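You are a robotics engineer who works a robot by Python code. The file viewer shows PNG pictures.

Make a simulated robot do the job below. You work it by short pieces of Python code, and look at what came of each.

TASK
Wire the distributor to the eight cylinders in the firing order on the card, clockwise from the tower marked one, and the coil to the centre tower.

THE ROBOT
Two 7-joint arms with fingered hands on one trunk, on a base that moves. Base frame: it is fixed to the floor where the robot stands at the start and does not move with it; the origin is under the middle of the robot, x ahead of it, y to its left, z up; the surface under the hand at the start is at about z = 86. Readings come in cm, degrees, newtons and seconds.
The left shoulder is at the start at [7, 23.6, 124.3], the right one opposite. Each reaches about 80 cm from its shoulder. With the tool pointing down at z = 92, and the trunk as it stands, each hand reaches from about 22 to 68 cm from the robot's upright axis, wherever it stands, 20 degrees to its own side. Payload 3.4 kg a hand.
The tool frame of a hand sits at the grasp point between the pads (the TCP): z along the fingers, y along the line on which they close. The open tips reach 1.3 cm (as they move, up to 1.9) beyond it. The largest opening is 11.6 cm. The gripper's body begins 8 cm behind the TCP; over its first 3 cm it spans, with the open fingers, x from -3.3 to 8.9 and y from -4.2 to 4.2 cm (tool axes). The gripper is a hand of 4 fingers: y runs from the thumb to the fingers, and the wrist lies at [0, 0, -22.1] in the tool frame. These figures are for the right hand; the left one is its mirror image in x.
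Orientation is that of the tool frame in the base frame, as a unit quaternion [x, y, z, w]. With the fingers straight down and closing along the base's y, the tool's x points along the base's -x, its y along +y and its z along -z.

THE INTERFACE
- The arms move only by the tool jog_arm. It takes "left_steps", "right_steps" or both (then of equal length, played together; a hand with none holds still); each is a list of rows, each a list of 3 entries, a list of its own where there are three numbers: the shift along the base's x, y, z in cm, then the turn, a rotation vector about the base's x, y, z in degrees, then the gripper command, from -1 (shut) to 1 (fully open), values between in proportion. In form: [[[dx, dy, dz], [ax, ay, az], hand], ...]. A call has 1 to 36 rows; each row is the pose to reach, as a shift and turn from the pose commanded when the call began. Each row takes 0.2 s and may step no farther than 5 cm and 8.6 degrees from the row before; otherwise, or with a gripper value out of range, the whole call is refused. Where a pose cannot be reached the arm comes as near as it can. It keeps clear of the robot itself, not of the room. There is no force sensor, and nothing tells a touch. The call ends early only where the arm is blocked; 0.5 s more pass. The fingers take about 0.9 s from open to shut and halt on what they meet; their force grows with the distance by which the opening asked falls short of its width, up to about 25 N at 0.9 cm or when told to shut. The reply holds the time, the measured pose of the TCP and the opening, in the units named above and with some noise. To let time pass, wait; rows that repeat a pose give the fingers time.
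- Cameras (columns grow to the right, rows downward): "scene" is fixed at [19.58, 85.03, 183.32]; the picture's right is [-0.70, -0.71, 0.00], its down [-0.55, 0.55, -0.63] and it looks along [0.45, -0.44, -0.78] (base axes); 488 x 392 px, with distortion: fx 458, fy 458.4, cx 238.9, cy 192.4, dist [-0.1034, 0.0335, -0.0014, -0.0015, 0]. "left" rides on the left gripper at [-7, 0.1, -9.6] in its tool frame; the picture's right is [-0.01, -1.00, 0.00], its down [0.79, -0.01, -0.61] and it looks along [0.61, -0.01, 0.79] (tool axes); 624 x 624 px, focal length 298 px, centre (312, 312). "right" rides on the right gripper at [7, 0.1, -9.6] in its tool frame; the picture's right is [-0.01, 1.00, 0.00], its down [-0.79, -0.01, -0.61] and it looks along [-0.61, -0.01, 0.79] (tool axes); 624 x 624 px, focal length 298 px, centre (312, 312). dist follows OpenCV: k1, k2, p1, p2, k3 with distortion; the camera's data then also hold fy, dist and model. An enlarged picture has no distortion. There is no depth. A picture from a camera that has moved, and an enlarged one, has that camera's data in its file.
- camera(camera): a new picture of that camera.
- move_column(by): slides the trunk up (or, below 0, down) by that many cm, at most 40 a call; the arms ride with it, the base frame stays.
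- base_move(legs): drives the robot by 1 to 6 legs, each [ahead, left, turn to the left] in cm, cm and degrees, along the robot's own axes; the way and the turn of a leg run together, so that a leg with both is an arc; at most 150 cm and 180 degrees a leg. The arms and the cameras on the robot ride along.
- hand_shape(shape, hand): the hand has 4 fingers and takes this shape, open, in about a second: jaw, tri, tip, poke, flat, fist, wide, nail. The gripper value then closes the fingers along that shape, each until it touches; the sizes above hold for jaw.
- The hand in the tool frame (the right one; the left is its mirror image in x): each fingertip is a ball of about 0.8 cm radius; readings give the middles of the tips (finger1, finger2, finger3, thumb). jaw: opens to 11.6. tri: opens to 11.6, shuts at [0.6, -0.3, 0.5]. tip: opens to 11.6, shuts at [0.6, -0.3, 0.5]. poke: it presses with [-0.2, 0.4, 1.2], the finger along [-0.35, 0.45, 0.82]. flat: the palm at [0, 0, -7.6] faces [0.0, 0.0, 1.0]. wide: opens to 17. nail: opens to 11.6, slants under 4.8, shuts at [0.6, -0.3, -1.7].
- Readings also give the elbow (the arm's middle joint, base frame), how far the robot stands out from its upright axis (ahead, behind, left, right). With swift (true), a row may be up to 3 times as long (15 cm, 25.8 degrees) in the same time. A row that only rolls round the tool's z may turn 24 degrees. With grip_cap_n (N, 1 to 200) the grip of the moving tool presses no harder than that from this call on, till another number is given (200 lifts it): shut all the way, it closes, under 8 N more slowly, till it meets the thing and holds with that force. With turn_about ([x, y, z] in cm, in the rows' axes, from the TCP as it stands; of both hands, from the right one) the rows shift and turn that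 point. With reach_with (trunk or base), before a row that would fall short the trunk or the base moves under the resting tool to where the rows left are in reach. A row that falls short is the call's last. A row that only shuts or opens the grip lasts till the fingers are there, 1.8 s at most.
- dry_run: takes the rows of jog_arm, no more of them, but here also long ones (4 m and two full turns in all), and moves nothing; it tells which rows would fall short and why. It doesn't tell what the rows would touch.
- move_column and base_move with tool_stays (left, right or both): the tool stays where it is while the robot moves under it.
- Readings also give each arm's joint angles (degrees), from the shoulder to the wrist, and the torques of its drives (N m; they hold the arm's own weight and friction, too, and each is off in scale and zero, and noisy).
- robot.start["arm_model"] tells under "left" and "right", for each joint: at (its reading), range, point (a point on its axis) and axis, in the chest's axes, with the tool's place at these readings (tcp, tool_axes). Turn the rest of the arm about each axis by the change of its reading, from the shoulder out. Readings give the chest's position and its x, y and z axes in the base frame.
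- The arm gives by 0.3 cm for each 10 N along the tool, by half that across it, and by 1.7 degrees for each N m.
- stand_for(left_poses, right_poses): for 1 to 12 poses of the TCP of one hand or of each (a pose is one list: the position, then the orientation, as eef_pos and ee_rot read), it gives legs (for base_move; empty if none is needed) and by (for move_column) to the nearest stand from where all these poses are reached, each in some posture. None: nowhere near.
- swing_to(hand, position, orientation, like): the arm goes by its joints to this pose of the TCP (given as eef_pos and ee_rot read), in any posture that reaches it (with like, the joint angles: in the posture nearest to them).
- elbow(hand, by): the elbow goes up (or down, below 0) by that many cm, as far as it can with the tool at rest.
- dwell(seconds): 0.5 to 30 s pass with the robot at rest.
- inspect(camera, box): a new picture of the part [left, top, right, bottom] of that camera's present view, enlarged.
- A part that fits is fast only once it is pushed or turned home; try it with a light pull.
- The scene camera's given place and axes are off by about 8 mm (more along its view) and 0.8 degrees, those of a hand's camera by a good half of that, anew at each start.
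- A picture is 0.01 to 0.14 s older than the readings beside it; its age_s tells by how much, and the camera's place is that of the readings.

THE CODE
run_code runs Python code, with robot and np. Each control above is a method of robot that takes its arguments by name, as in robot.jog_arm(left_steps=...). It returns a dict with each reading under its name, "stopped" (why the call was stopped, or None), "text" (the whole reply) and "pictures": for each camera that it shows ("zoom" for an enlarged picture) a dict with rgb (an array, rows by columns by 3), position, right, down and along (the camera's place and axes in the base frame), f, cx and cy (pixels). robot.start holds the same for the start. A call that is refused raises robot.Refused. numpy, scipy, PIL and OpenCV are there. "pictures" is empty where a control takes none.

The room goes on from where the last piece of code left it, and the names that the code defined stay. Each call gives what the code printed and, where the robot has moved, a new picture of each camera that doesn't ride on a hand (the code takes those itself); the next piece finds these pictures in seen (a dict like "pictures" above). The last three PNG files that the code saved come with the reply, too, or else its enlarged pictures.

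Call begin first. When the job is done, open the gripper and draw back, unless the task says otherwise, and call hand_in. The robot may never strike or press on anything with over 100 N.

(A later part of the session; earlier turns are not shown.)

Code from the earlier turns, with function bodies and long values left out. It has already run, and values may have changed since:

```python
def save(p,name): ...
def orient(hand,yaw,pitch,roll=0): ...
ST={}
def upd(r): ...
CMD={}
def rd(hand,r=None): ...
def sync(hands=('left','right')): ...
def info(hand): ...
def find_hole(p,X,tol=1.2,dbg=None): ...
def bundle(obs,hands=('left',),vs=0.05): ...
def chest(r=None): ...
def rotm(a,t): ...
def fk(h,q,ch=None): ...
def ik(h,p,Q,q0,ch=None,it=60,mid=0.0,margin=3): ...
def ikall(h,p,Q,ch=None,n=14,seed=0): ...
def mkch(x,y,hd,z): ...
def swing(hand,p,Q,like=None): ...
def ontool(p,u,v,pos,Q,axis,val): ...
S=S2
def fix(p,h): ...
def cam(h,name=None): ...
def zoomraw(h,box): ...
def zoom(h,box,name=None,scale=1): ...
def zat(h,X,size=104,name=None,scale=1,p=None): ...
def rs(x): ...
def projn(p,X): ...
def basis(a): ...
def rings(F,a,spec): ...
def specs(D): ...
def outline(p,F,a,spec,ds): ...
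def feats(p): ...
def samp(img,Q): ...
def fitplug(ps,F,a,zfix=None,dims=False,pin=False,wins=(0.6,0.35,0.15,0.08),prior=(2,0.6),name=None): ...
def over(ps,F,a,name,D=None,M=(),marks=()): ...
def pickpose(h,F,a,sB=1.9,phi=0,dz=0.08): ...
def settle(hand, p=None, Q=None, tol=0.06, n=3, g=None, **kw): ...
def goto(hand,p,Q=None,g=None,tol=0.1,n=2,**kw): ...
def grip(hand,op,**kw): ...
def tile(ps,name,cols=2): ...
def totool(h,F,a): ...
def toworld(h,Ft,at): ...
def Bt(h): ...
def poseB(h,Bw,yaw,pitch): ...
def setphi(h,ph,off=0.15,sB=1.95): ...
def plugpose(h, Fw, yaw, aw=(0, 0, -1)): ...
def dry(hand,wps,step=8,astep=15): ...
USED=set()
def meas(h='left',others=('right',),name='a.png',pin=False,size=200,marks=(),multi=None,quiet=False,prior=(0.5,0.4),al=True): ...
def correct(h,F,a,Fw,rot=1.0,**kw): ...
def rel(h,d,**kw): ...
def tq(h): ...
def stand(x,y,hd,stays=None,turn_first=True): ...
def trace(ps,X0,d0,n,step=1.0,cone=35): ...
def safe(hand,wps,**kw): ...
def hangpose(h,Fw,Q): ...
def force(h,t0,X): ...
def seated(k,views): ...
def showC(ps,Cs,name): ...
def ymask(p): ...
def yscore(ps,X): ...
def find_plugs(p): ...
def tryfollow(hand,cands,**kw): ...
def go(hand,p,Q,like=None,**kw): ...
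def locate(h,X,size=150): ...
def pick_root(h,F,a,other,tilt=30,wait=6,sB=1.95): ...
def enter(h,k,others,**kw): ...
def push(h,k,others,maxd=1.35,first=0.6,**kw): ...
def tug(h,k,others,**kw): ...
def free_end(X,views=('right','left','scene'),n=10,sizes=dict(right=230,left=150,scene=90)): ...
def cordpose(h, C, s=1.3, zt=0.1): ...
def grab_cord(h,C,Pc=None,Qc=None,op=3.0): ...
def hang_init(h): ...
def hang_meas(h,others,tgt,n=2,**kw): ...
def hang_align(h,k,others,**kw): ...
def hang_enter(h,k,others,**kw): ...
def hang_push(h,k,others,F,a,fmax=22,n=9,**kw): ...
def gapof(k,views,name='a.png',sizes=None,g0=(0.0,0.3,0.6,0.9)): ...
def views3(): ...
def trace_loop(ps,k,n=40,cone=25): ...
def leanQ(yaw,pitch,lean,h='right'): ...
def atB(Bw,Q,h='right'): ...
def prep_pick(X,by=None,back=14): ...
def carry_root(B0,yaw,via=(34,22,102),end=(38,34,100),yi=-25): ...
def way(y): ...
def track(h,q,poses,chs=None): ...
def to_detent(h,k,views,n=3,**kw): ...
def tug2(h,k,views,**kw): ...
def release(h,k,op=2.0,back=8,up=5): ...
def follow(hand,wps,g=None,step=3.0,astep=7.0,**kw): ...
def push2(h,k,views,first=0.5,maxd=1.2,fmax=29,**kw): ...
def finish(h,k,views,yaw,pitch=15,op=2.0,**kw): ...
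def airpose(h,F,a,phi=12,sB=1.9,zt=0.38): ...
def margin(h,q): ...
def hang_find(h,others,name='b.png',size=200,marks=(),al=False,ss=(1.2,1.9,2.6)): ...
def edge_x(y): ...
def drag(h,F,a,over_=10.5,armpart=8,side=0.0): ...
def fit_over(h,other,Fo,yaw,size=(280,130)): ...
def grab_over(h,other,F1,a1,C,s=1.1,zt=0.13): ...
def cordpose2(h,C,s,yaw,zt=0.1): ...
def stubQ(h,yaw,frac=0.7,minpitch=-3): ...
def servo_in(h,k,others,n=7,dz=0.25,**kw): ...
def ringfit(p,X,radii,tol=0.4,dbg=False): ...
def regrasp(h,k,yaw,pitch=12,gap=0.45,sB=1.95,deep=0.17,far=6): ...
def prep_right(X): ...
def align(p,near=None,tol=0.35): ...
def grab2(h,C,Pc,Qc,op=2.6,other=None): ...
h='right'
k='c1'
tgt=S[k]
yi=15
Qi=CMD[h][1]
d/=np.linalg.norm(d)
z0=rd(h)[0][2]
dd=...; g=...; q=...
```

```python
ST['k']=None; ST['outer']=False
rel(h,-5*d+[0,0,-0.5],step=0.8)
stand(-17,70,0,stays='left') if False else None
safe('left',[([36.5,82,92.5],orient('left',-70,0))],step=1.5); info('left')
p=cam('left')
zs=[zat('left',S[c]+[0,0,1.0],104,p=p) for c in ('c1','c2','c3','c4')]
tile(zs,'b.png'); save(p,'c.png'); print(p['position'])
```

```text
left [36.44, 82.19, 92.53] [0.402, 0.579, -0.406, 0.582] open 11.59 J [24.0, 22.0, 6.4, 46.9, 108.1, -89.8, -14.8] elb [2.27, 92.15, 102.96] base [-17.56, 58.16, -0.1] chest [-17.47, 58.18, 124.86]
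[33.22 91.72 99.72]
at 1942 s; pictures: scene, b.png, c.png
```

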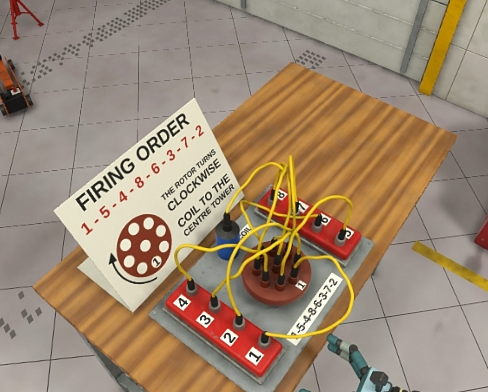

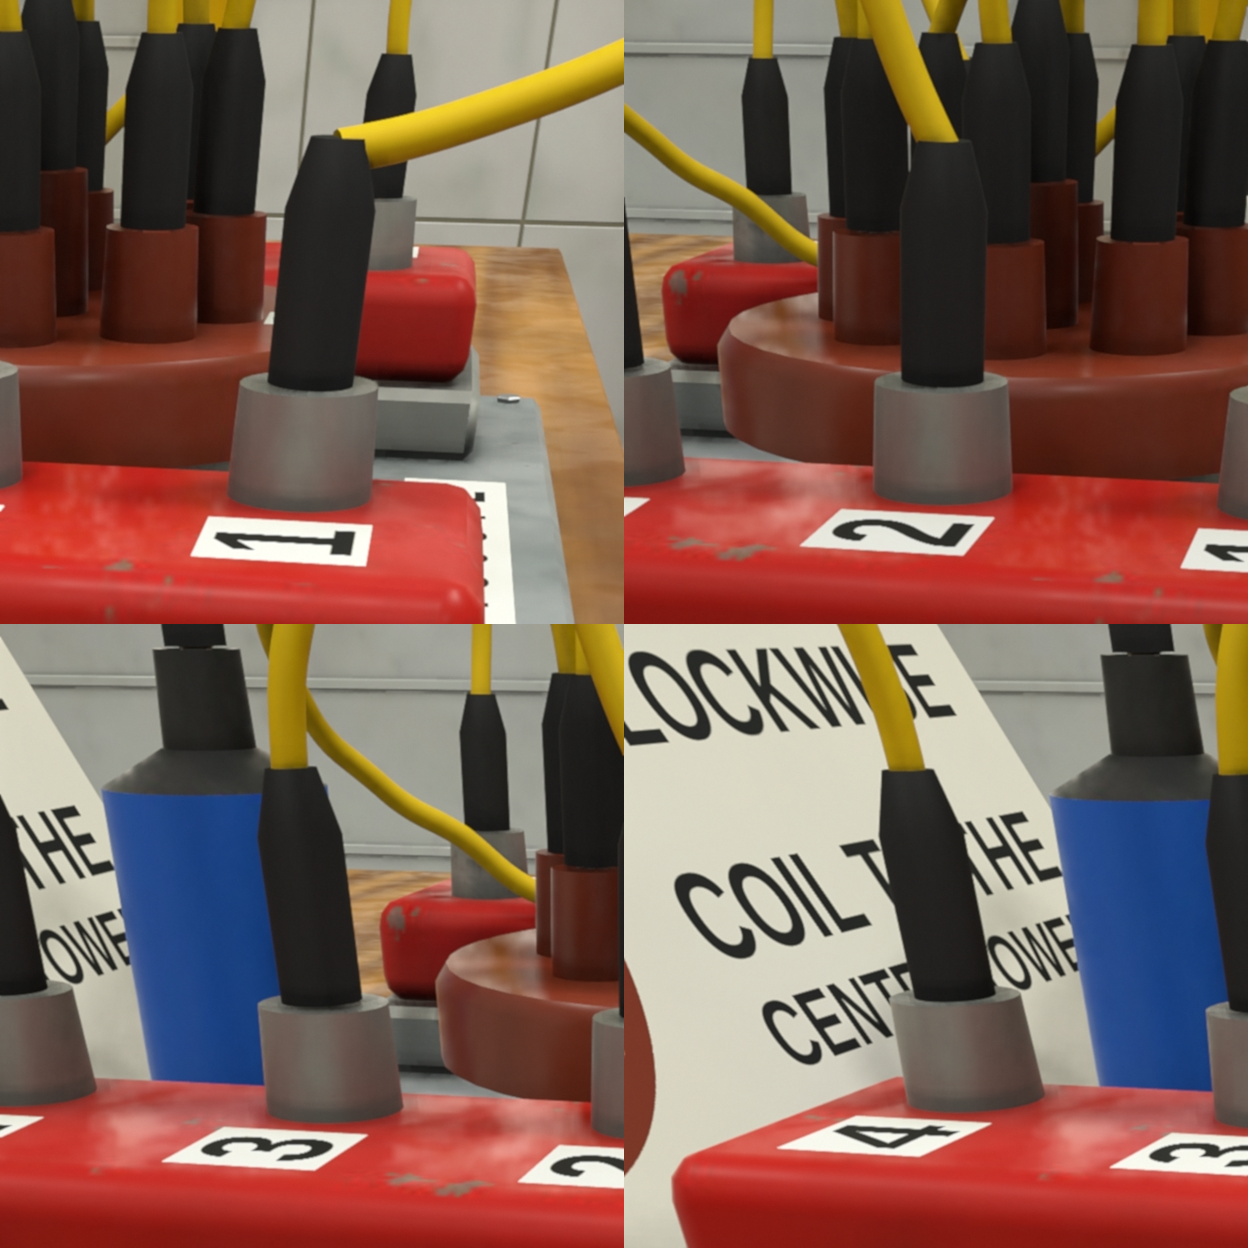

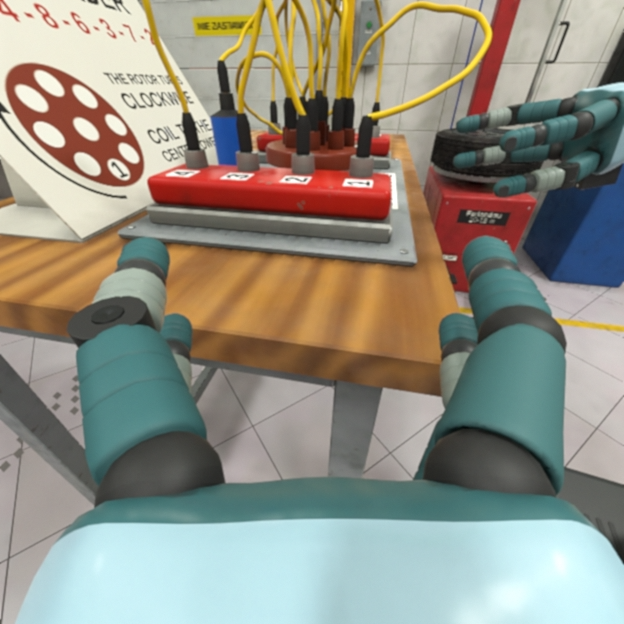

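```python
print(S['coil'],S['TC'])
zc=zat('left',S['coil']+[0,0,0.8],104,p=p)
safe('left',[([35,87,92.5],orient('left',-70,0)),([35,87,87.6],orient('left',-70,0))],step=1.5); info('left')
p=cam('left'); print(p['position'])
zs=[zat('left',X_,104,p=p) for X_ in ([43.3,57.8,95],[56,59.7,95],[49.9,43.3,95.5])]
tile([zc]+zs,'b.png')
```

```text
[63.56 45.34 98.78] [49.89 43.32 95.56]
Traceback (most recent call last):
  File "code283", line 3, in <module>
    safe('left',[([35,87,92.5],orient('left',-70,0)),([35,87,87.6],orient('left',-70,0))],step=1.5); info('left')
    ~~~~^^^^^^^^^^^^^^^^^^^^^^^^^^^^^^^^^^^^^^^^^^^^^^^^^^^^^^^^^^^^^^^^^^^^^^^^^^^^^^^^^^^^^^^^^^^
  File "code42", line 5, in safe
    if 'every row' not in d: raise RuntimeError(d)
                             ^^^^^^^^^^^^^^^^^^^^^
RuntimeError: left hand would fall short: row 2 (row 2: the arm is stretched; short by 2.1 cm and 0.0 degrees; the last pose is in reach with the trunk moved by -10.0 cm; with reach_with the robot looks for a place from which the rows are in reach)
at 1942 s; pictures: scene, 3906_zoom.png
```

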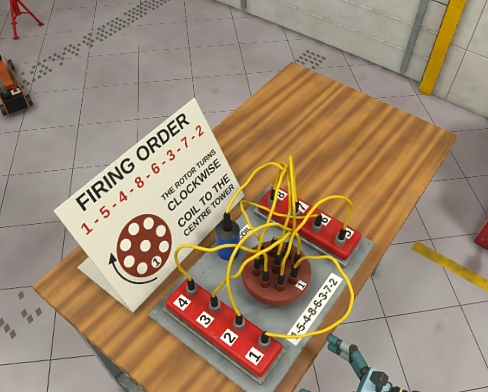

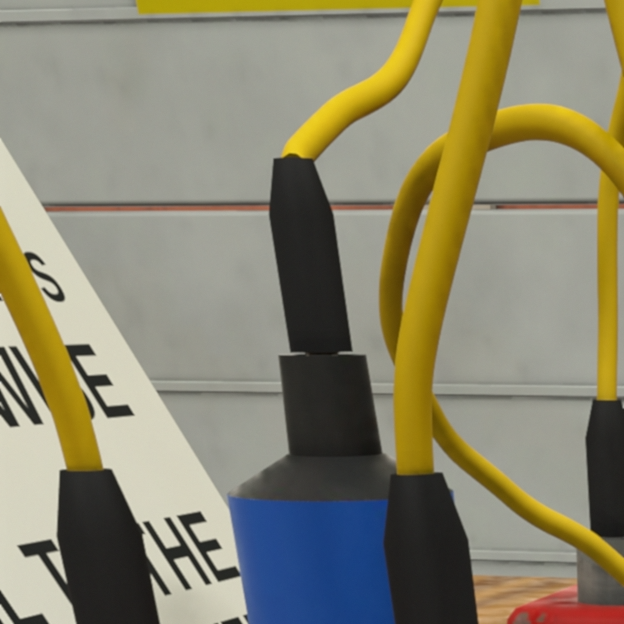

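```python
stand(-19,62,0)
upd(robot.move_column(by=-9,tool_stays='both')); sync(); info('left'); info('right')
safe('left',[([35,87.5,92.5],orient('left',-70,0)),([35,87.5,87.0],orient('left',-70,0))],step=1.5); info('left')
p=cam('left'); print(p['position'])
zs=[zat('left',X_,104,p=p) for X_ in ([43.3,57.8,95],[56,59.7,95])]
safe('left',[([35,87.5,87.9],orient('left',-70,0))]); p=cam('left'); print(p['position'])
zs+=[zat('left',[49.9,43.3,95.5],104,p=p)]
safe('left',[([35,87.5,88.7],orient('left',-70,0))]); p=cam('left'); print(p['position'])
zs+=[zat('left',[49.9,43.3,95.5],104,p=p)]
tile(zs,'b.png')
```

```text
base [-19.0, 61.99, -0.0] L [35.17, 85.99, 92.4] R [26.98, 58.07, 94.56]
left [35.14, 86.03, 92.44] [0.403, 0.58, -0.406, 0.58] open 11.59 J [18.4, 24.7, 9.0, 70.7, 109.9, -85.6, 3.8] elb [-1.79, 97.53, 93.25] base [-19.0, 61.99, -0.0] chest [-18.95, 62.04, 115.89]
right [26.85, 58.15, 94.58] [0.772, 0.101, 0.622, -0.082] open 10.59 J [-14.3, 10.9, -36.7, 133.3, -33.6, -43.7, 120.9] elb [-16.65, 34.8, 88.94] base [-19.0, 61.99, -0.0] chest [-18.95, 62.04, 115.89]
left [34.91, 87.51, 87.07] [0.403, 0.578, -0.407, 0.582] open 11.59 J [21.6, 24.2, 8.4, 55.7, 109.4, -90.0, -7.6] elb [-0.34, 97.01, 93.97] base [-19.0, 61.99, -0.0] chest [-18.95, 62.04, 115.89]
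[31.63 97.07 94.41]
[31.68 97.18 95.1 ]
[31.68 97.   96.05]
at 1949 s; pictures: scene, b.png
```

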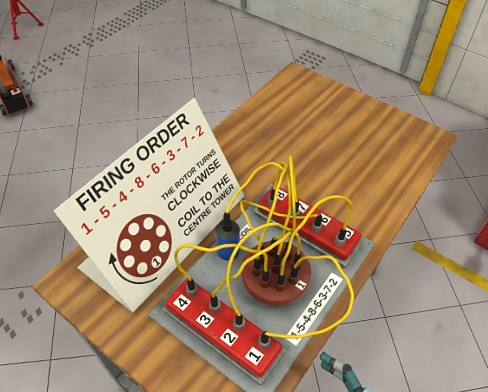

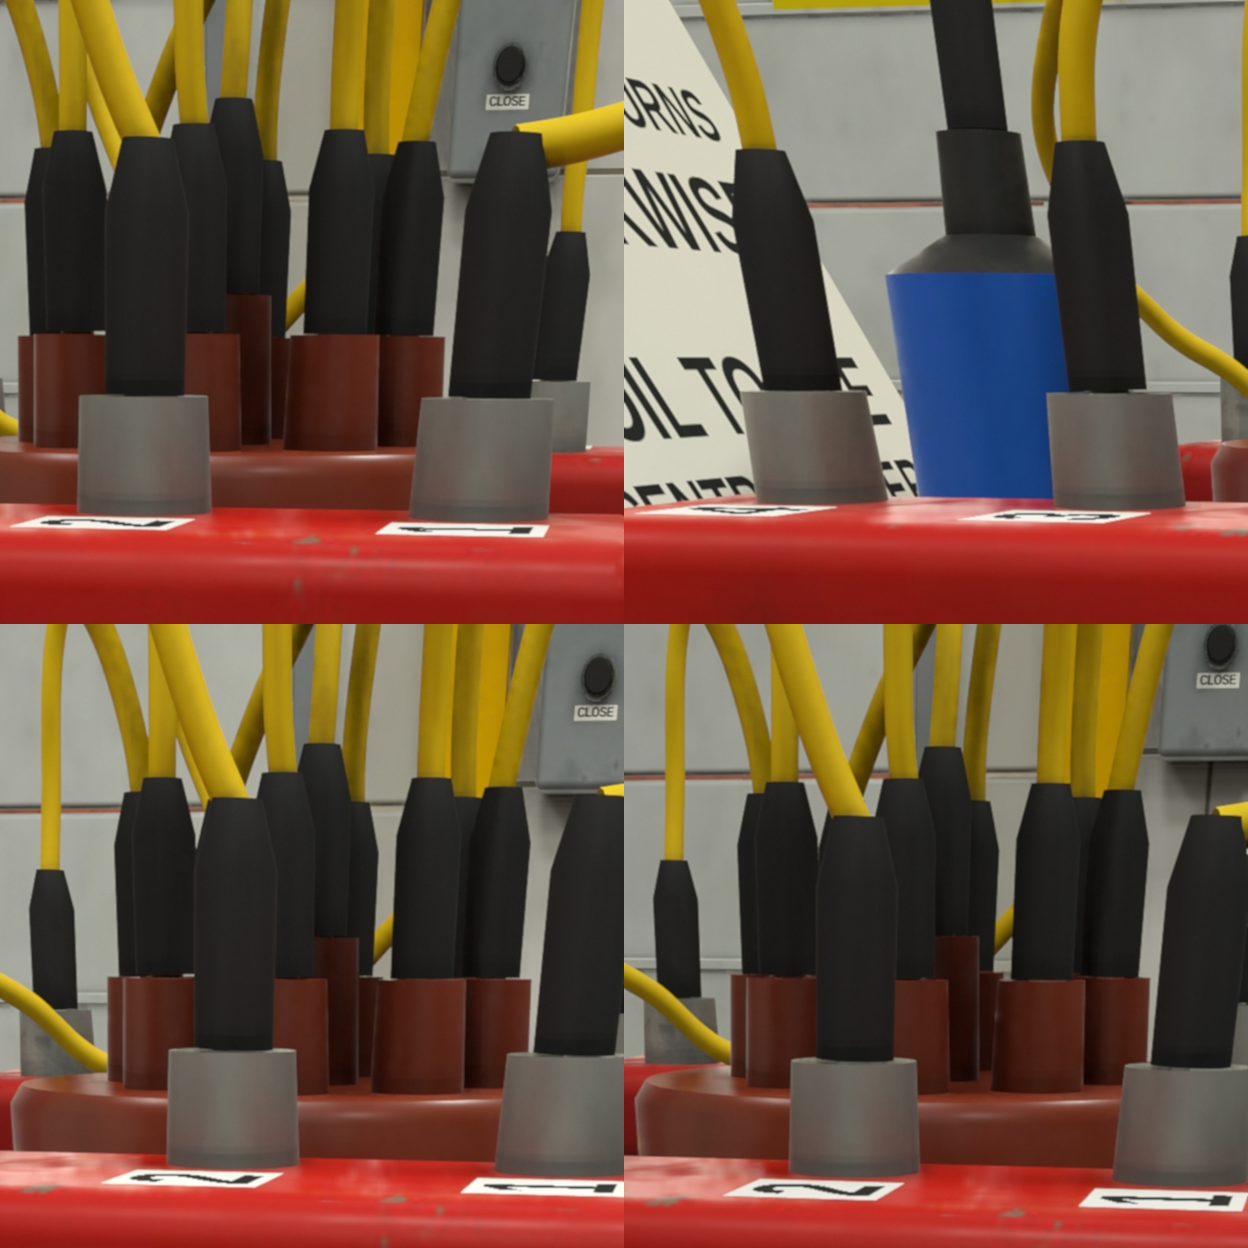

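```python
safe('left',[([33,89,96],orient('left',-65,4)),([24,90,99],orient('left',-45,8))],step=2)
stand(-29,62,0)
upd(robot.move_column(by=6)); sync()
stand(-29,8,0); info('left'); info('right')
h='right'; grip(h,3.0)
safe(h,[([22,-2,100],orient(h,40,10)),([28,-6,98],orient(h,60,3))],step=2.5,astep=6)
stand(-8,4,0,stays='right'); info('left')
safe(h,[([46,4,96],orient(h,78,0)),([48,8,93],orient(h,80,0))],step=2,astep=6); info(h)
p=cam(h); print(p['position'])
zs=[zat(h,X_,130,p=p) for X_ in ([47.8,27.5,95.3],[60.4,29.4,95.3],[49.9,41.3,96])]
tile(zs+[p],'b.png')
```

```text
base [-28.92, 61.87, -0.2] L [14.04, 90.13, 99.14] R [16.97, 58.16, 94.55]
base [-29.33, 8.65, 0.3] L [14.11, 36.98, 105.08] R [17.06, 5.27, 100.47]
left [14.11, 36.98, 105.08] [0.289, 0.697, -0.25, 0.607] open 11.59 J [-20.9, 21.3, 34.5, 125.3, 100.5, -66.2, 31.4] elb [-28.82, 44.0, 97.63] base [-29.33, 8.65, 0.3] chest [-29.01, 8.93, 121.62]
right [17.06, 5.27, 100.47] [0.772, 0.101, 0.622, -0.082] open 10.59 J [-14.3, 10.9, -36.6, 133.3, -33.6, -43.6, 120.8] elb [-26.55, -18.38, 94.66] base [-29.33, 8.65, 0.3] chest [-29.01, 8.93, 121.62]
base [-7.97, 4.55, 0.1] L [35.3, 32.28, 104.99] R [27.84, -6.1, 98.1]
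left [35.3, 32.28, 104.99] [0.289, 0.696, -0.25, 0.607] open 11.59 J [-20.9, 21.3, 34.5, 125.3, 100.5, -66.2, 31.4] elb [-7.54, 39.41, 98.04] base [-7.97, 4.55, 0.1] chest [-7.69, 4.28, 121.64]
right [48.04, 7.87, 92.95] [0.542, 0.453, 0.543, -0.455] open 2.88 J [58.7, 24.3, -93.1, 57.0, 11.2, 49.3, 141.0] elb [21.3, -27.99, 108.13] base [-7.98, 4.56, 0.1] chest [-7.71, 4.28, 121.7]
[46.61 -1.64 99.15]
at 1972 s; pictures: scene, b.png
```

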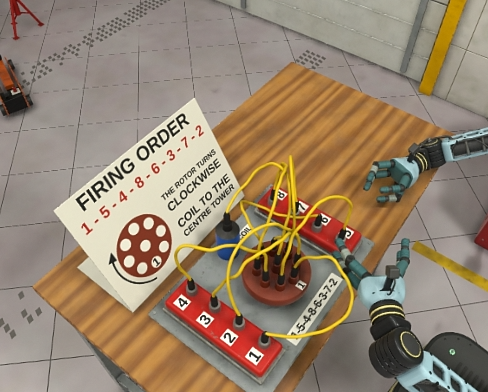

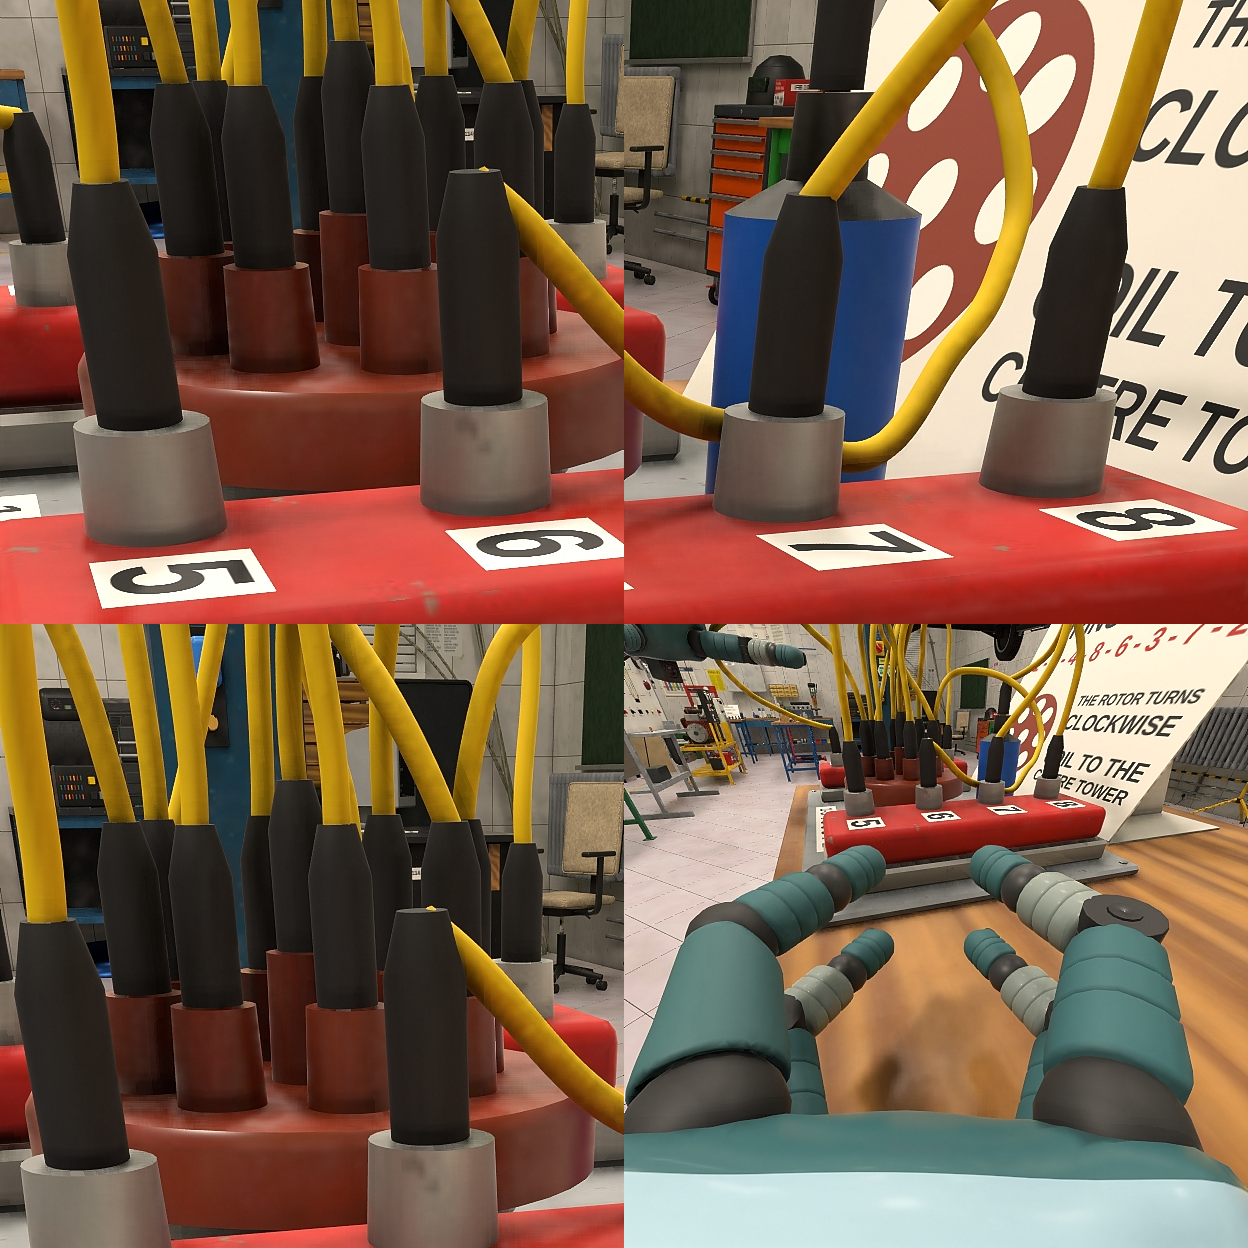

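```python
safe(h,[([51.5,8,93],orient(h,82,0))],step=1.5)
p=cam(h); z1=zat(h,[52,41.5,96],104,p=p)
safe(h,[([44.5,8,93],orient(h,78,0))],step=1.5)
p=cam(h); z2=zat(h,[52,41.5,96],104,p=p)
safe(h,[([42,2,102],orient(h,70,8))],step=2)
stand(-26,4,0); grip(h,11.6); info('left'); info('right')
tile([z1,z2,zat('scene',[50,43,98],240),cam('left')],'b.png')
```

```text
base [-25.56, 3.83, 0.0] L [18.1, 31.7, 104.9] R [24.57, 1.26, 101.69]
left [17.69, 31.81, 105.02] [0.289, 0.696, -0.25, 0.607] open 11.59 J [-21.1, 21.2, 34.7, 125.4, 100.5, -66.2, 31.4] elb [-25.22, 38.73, 97.52] base [-25.58, 3.84, 0.0] chest [-25.33, 3.7, 121.73]
right [24.36, 1.34, 102.07] [0.618, 0.433, 0.538, -0.376] open 11.48 J [68.6, 56.4, -94.6, 107.4, 11.6, 17.9, 146.1] elb [-2.36, -41.06, 115.22] base [-25.58, 3.84, 0.0] chest [-25.33, 3.7, 121.73]
at 1979 s; pictures: scene, b.png
```

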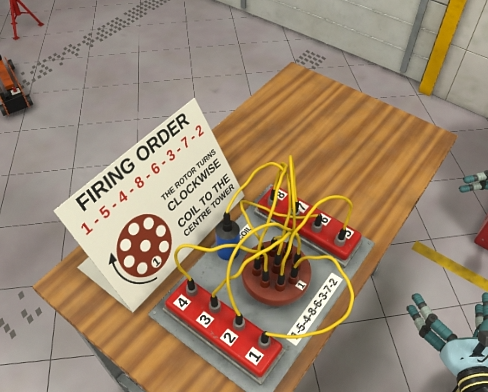

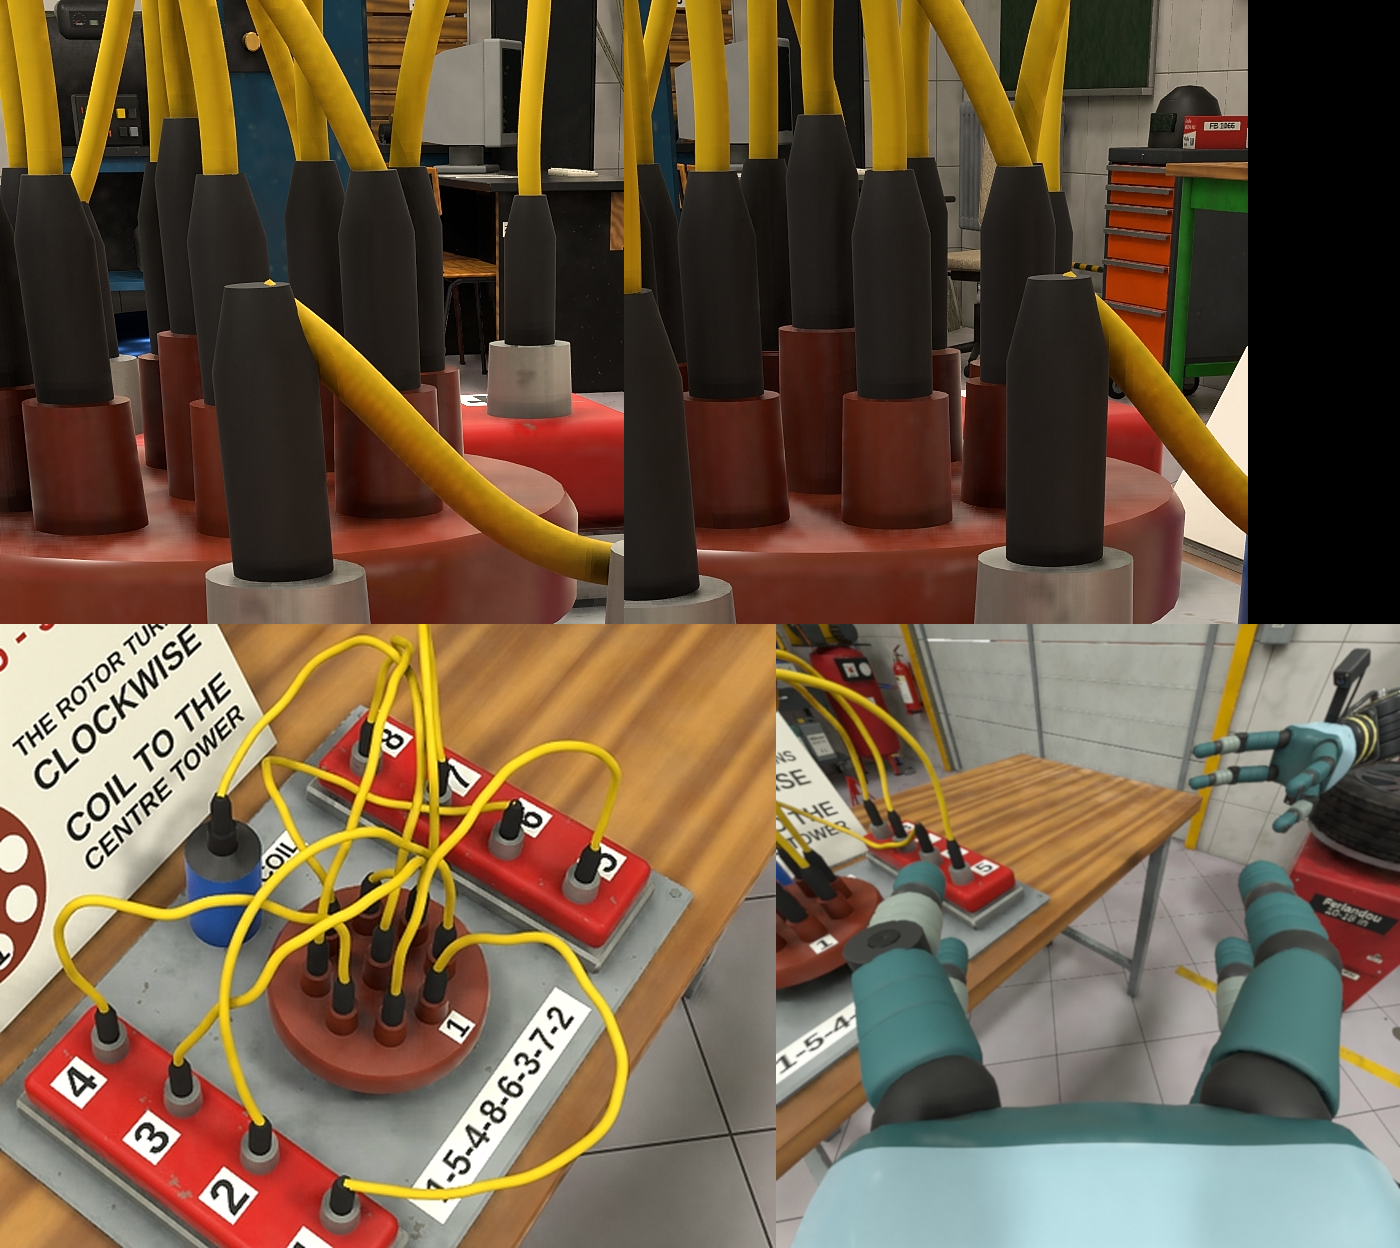

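```python
stand(-32,4,0)
upd(robot.dwell(seconds=5))
a0=robot.start['pictures']['scene']['rgb']; a1_=robot.camera(camera='scene')['pictures']['scene']['rgb']
tile([a0,a1_],'b.png'); print(ST['r']['left_opening'],ST['r']['right_opening'],ST['r']['left_eef_pos'],ST['r']['right_eef_pos'])
```

```text
base [-32.01, 3.97, 0.2] L [11.27, 31.66, 105.09] R [17.91, 1.44, 102.05]
11.59 11.48 [11.32, 31.8, 105.1] [18.06, 1.31, 101.96]
at 1986 s; pictures: scene, b.png
```

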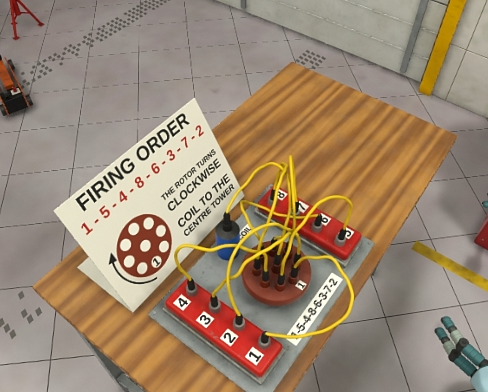

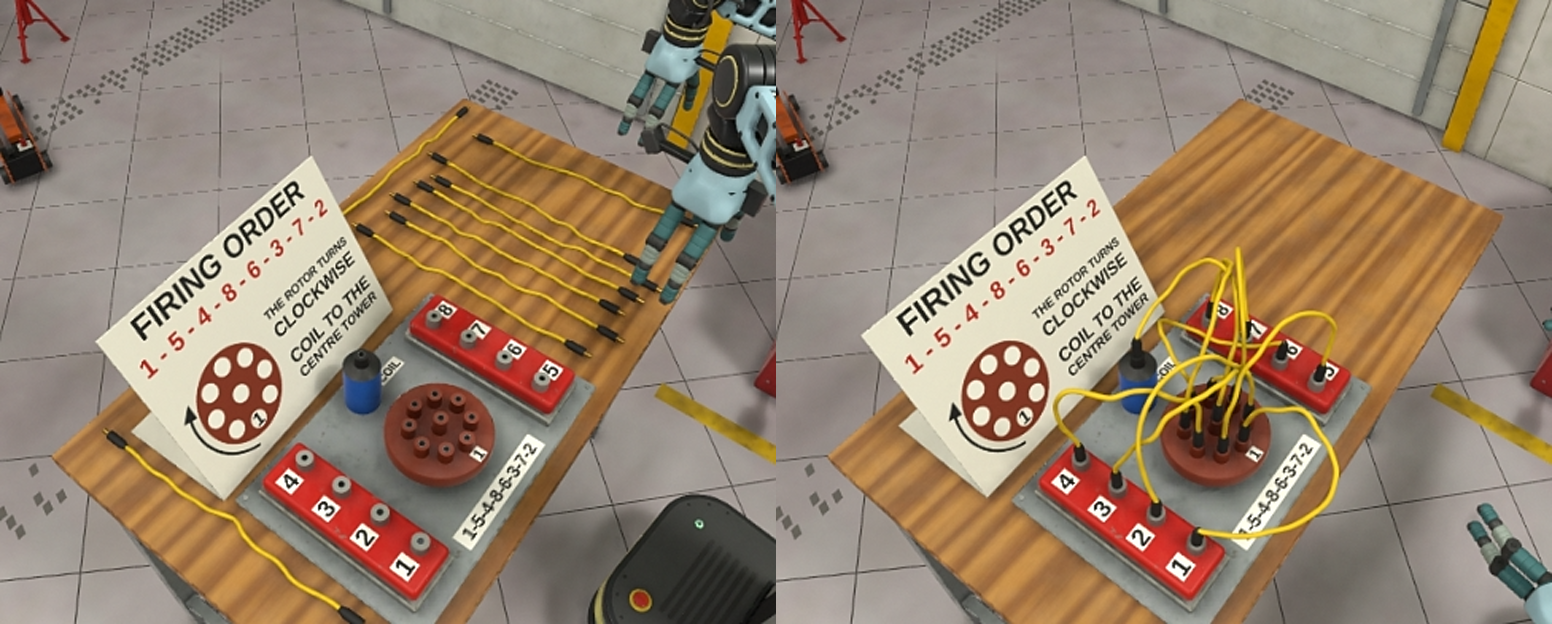

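Request:
hand_in()

```text
Handed in.
```

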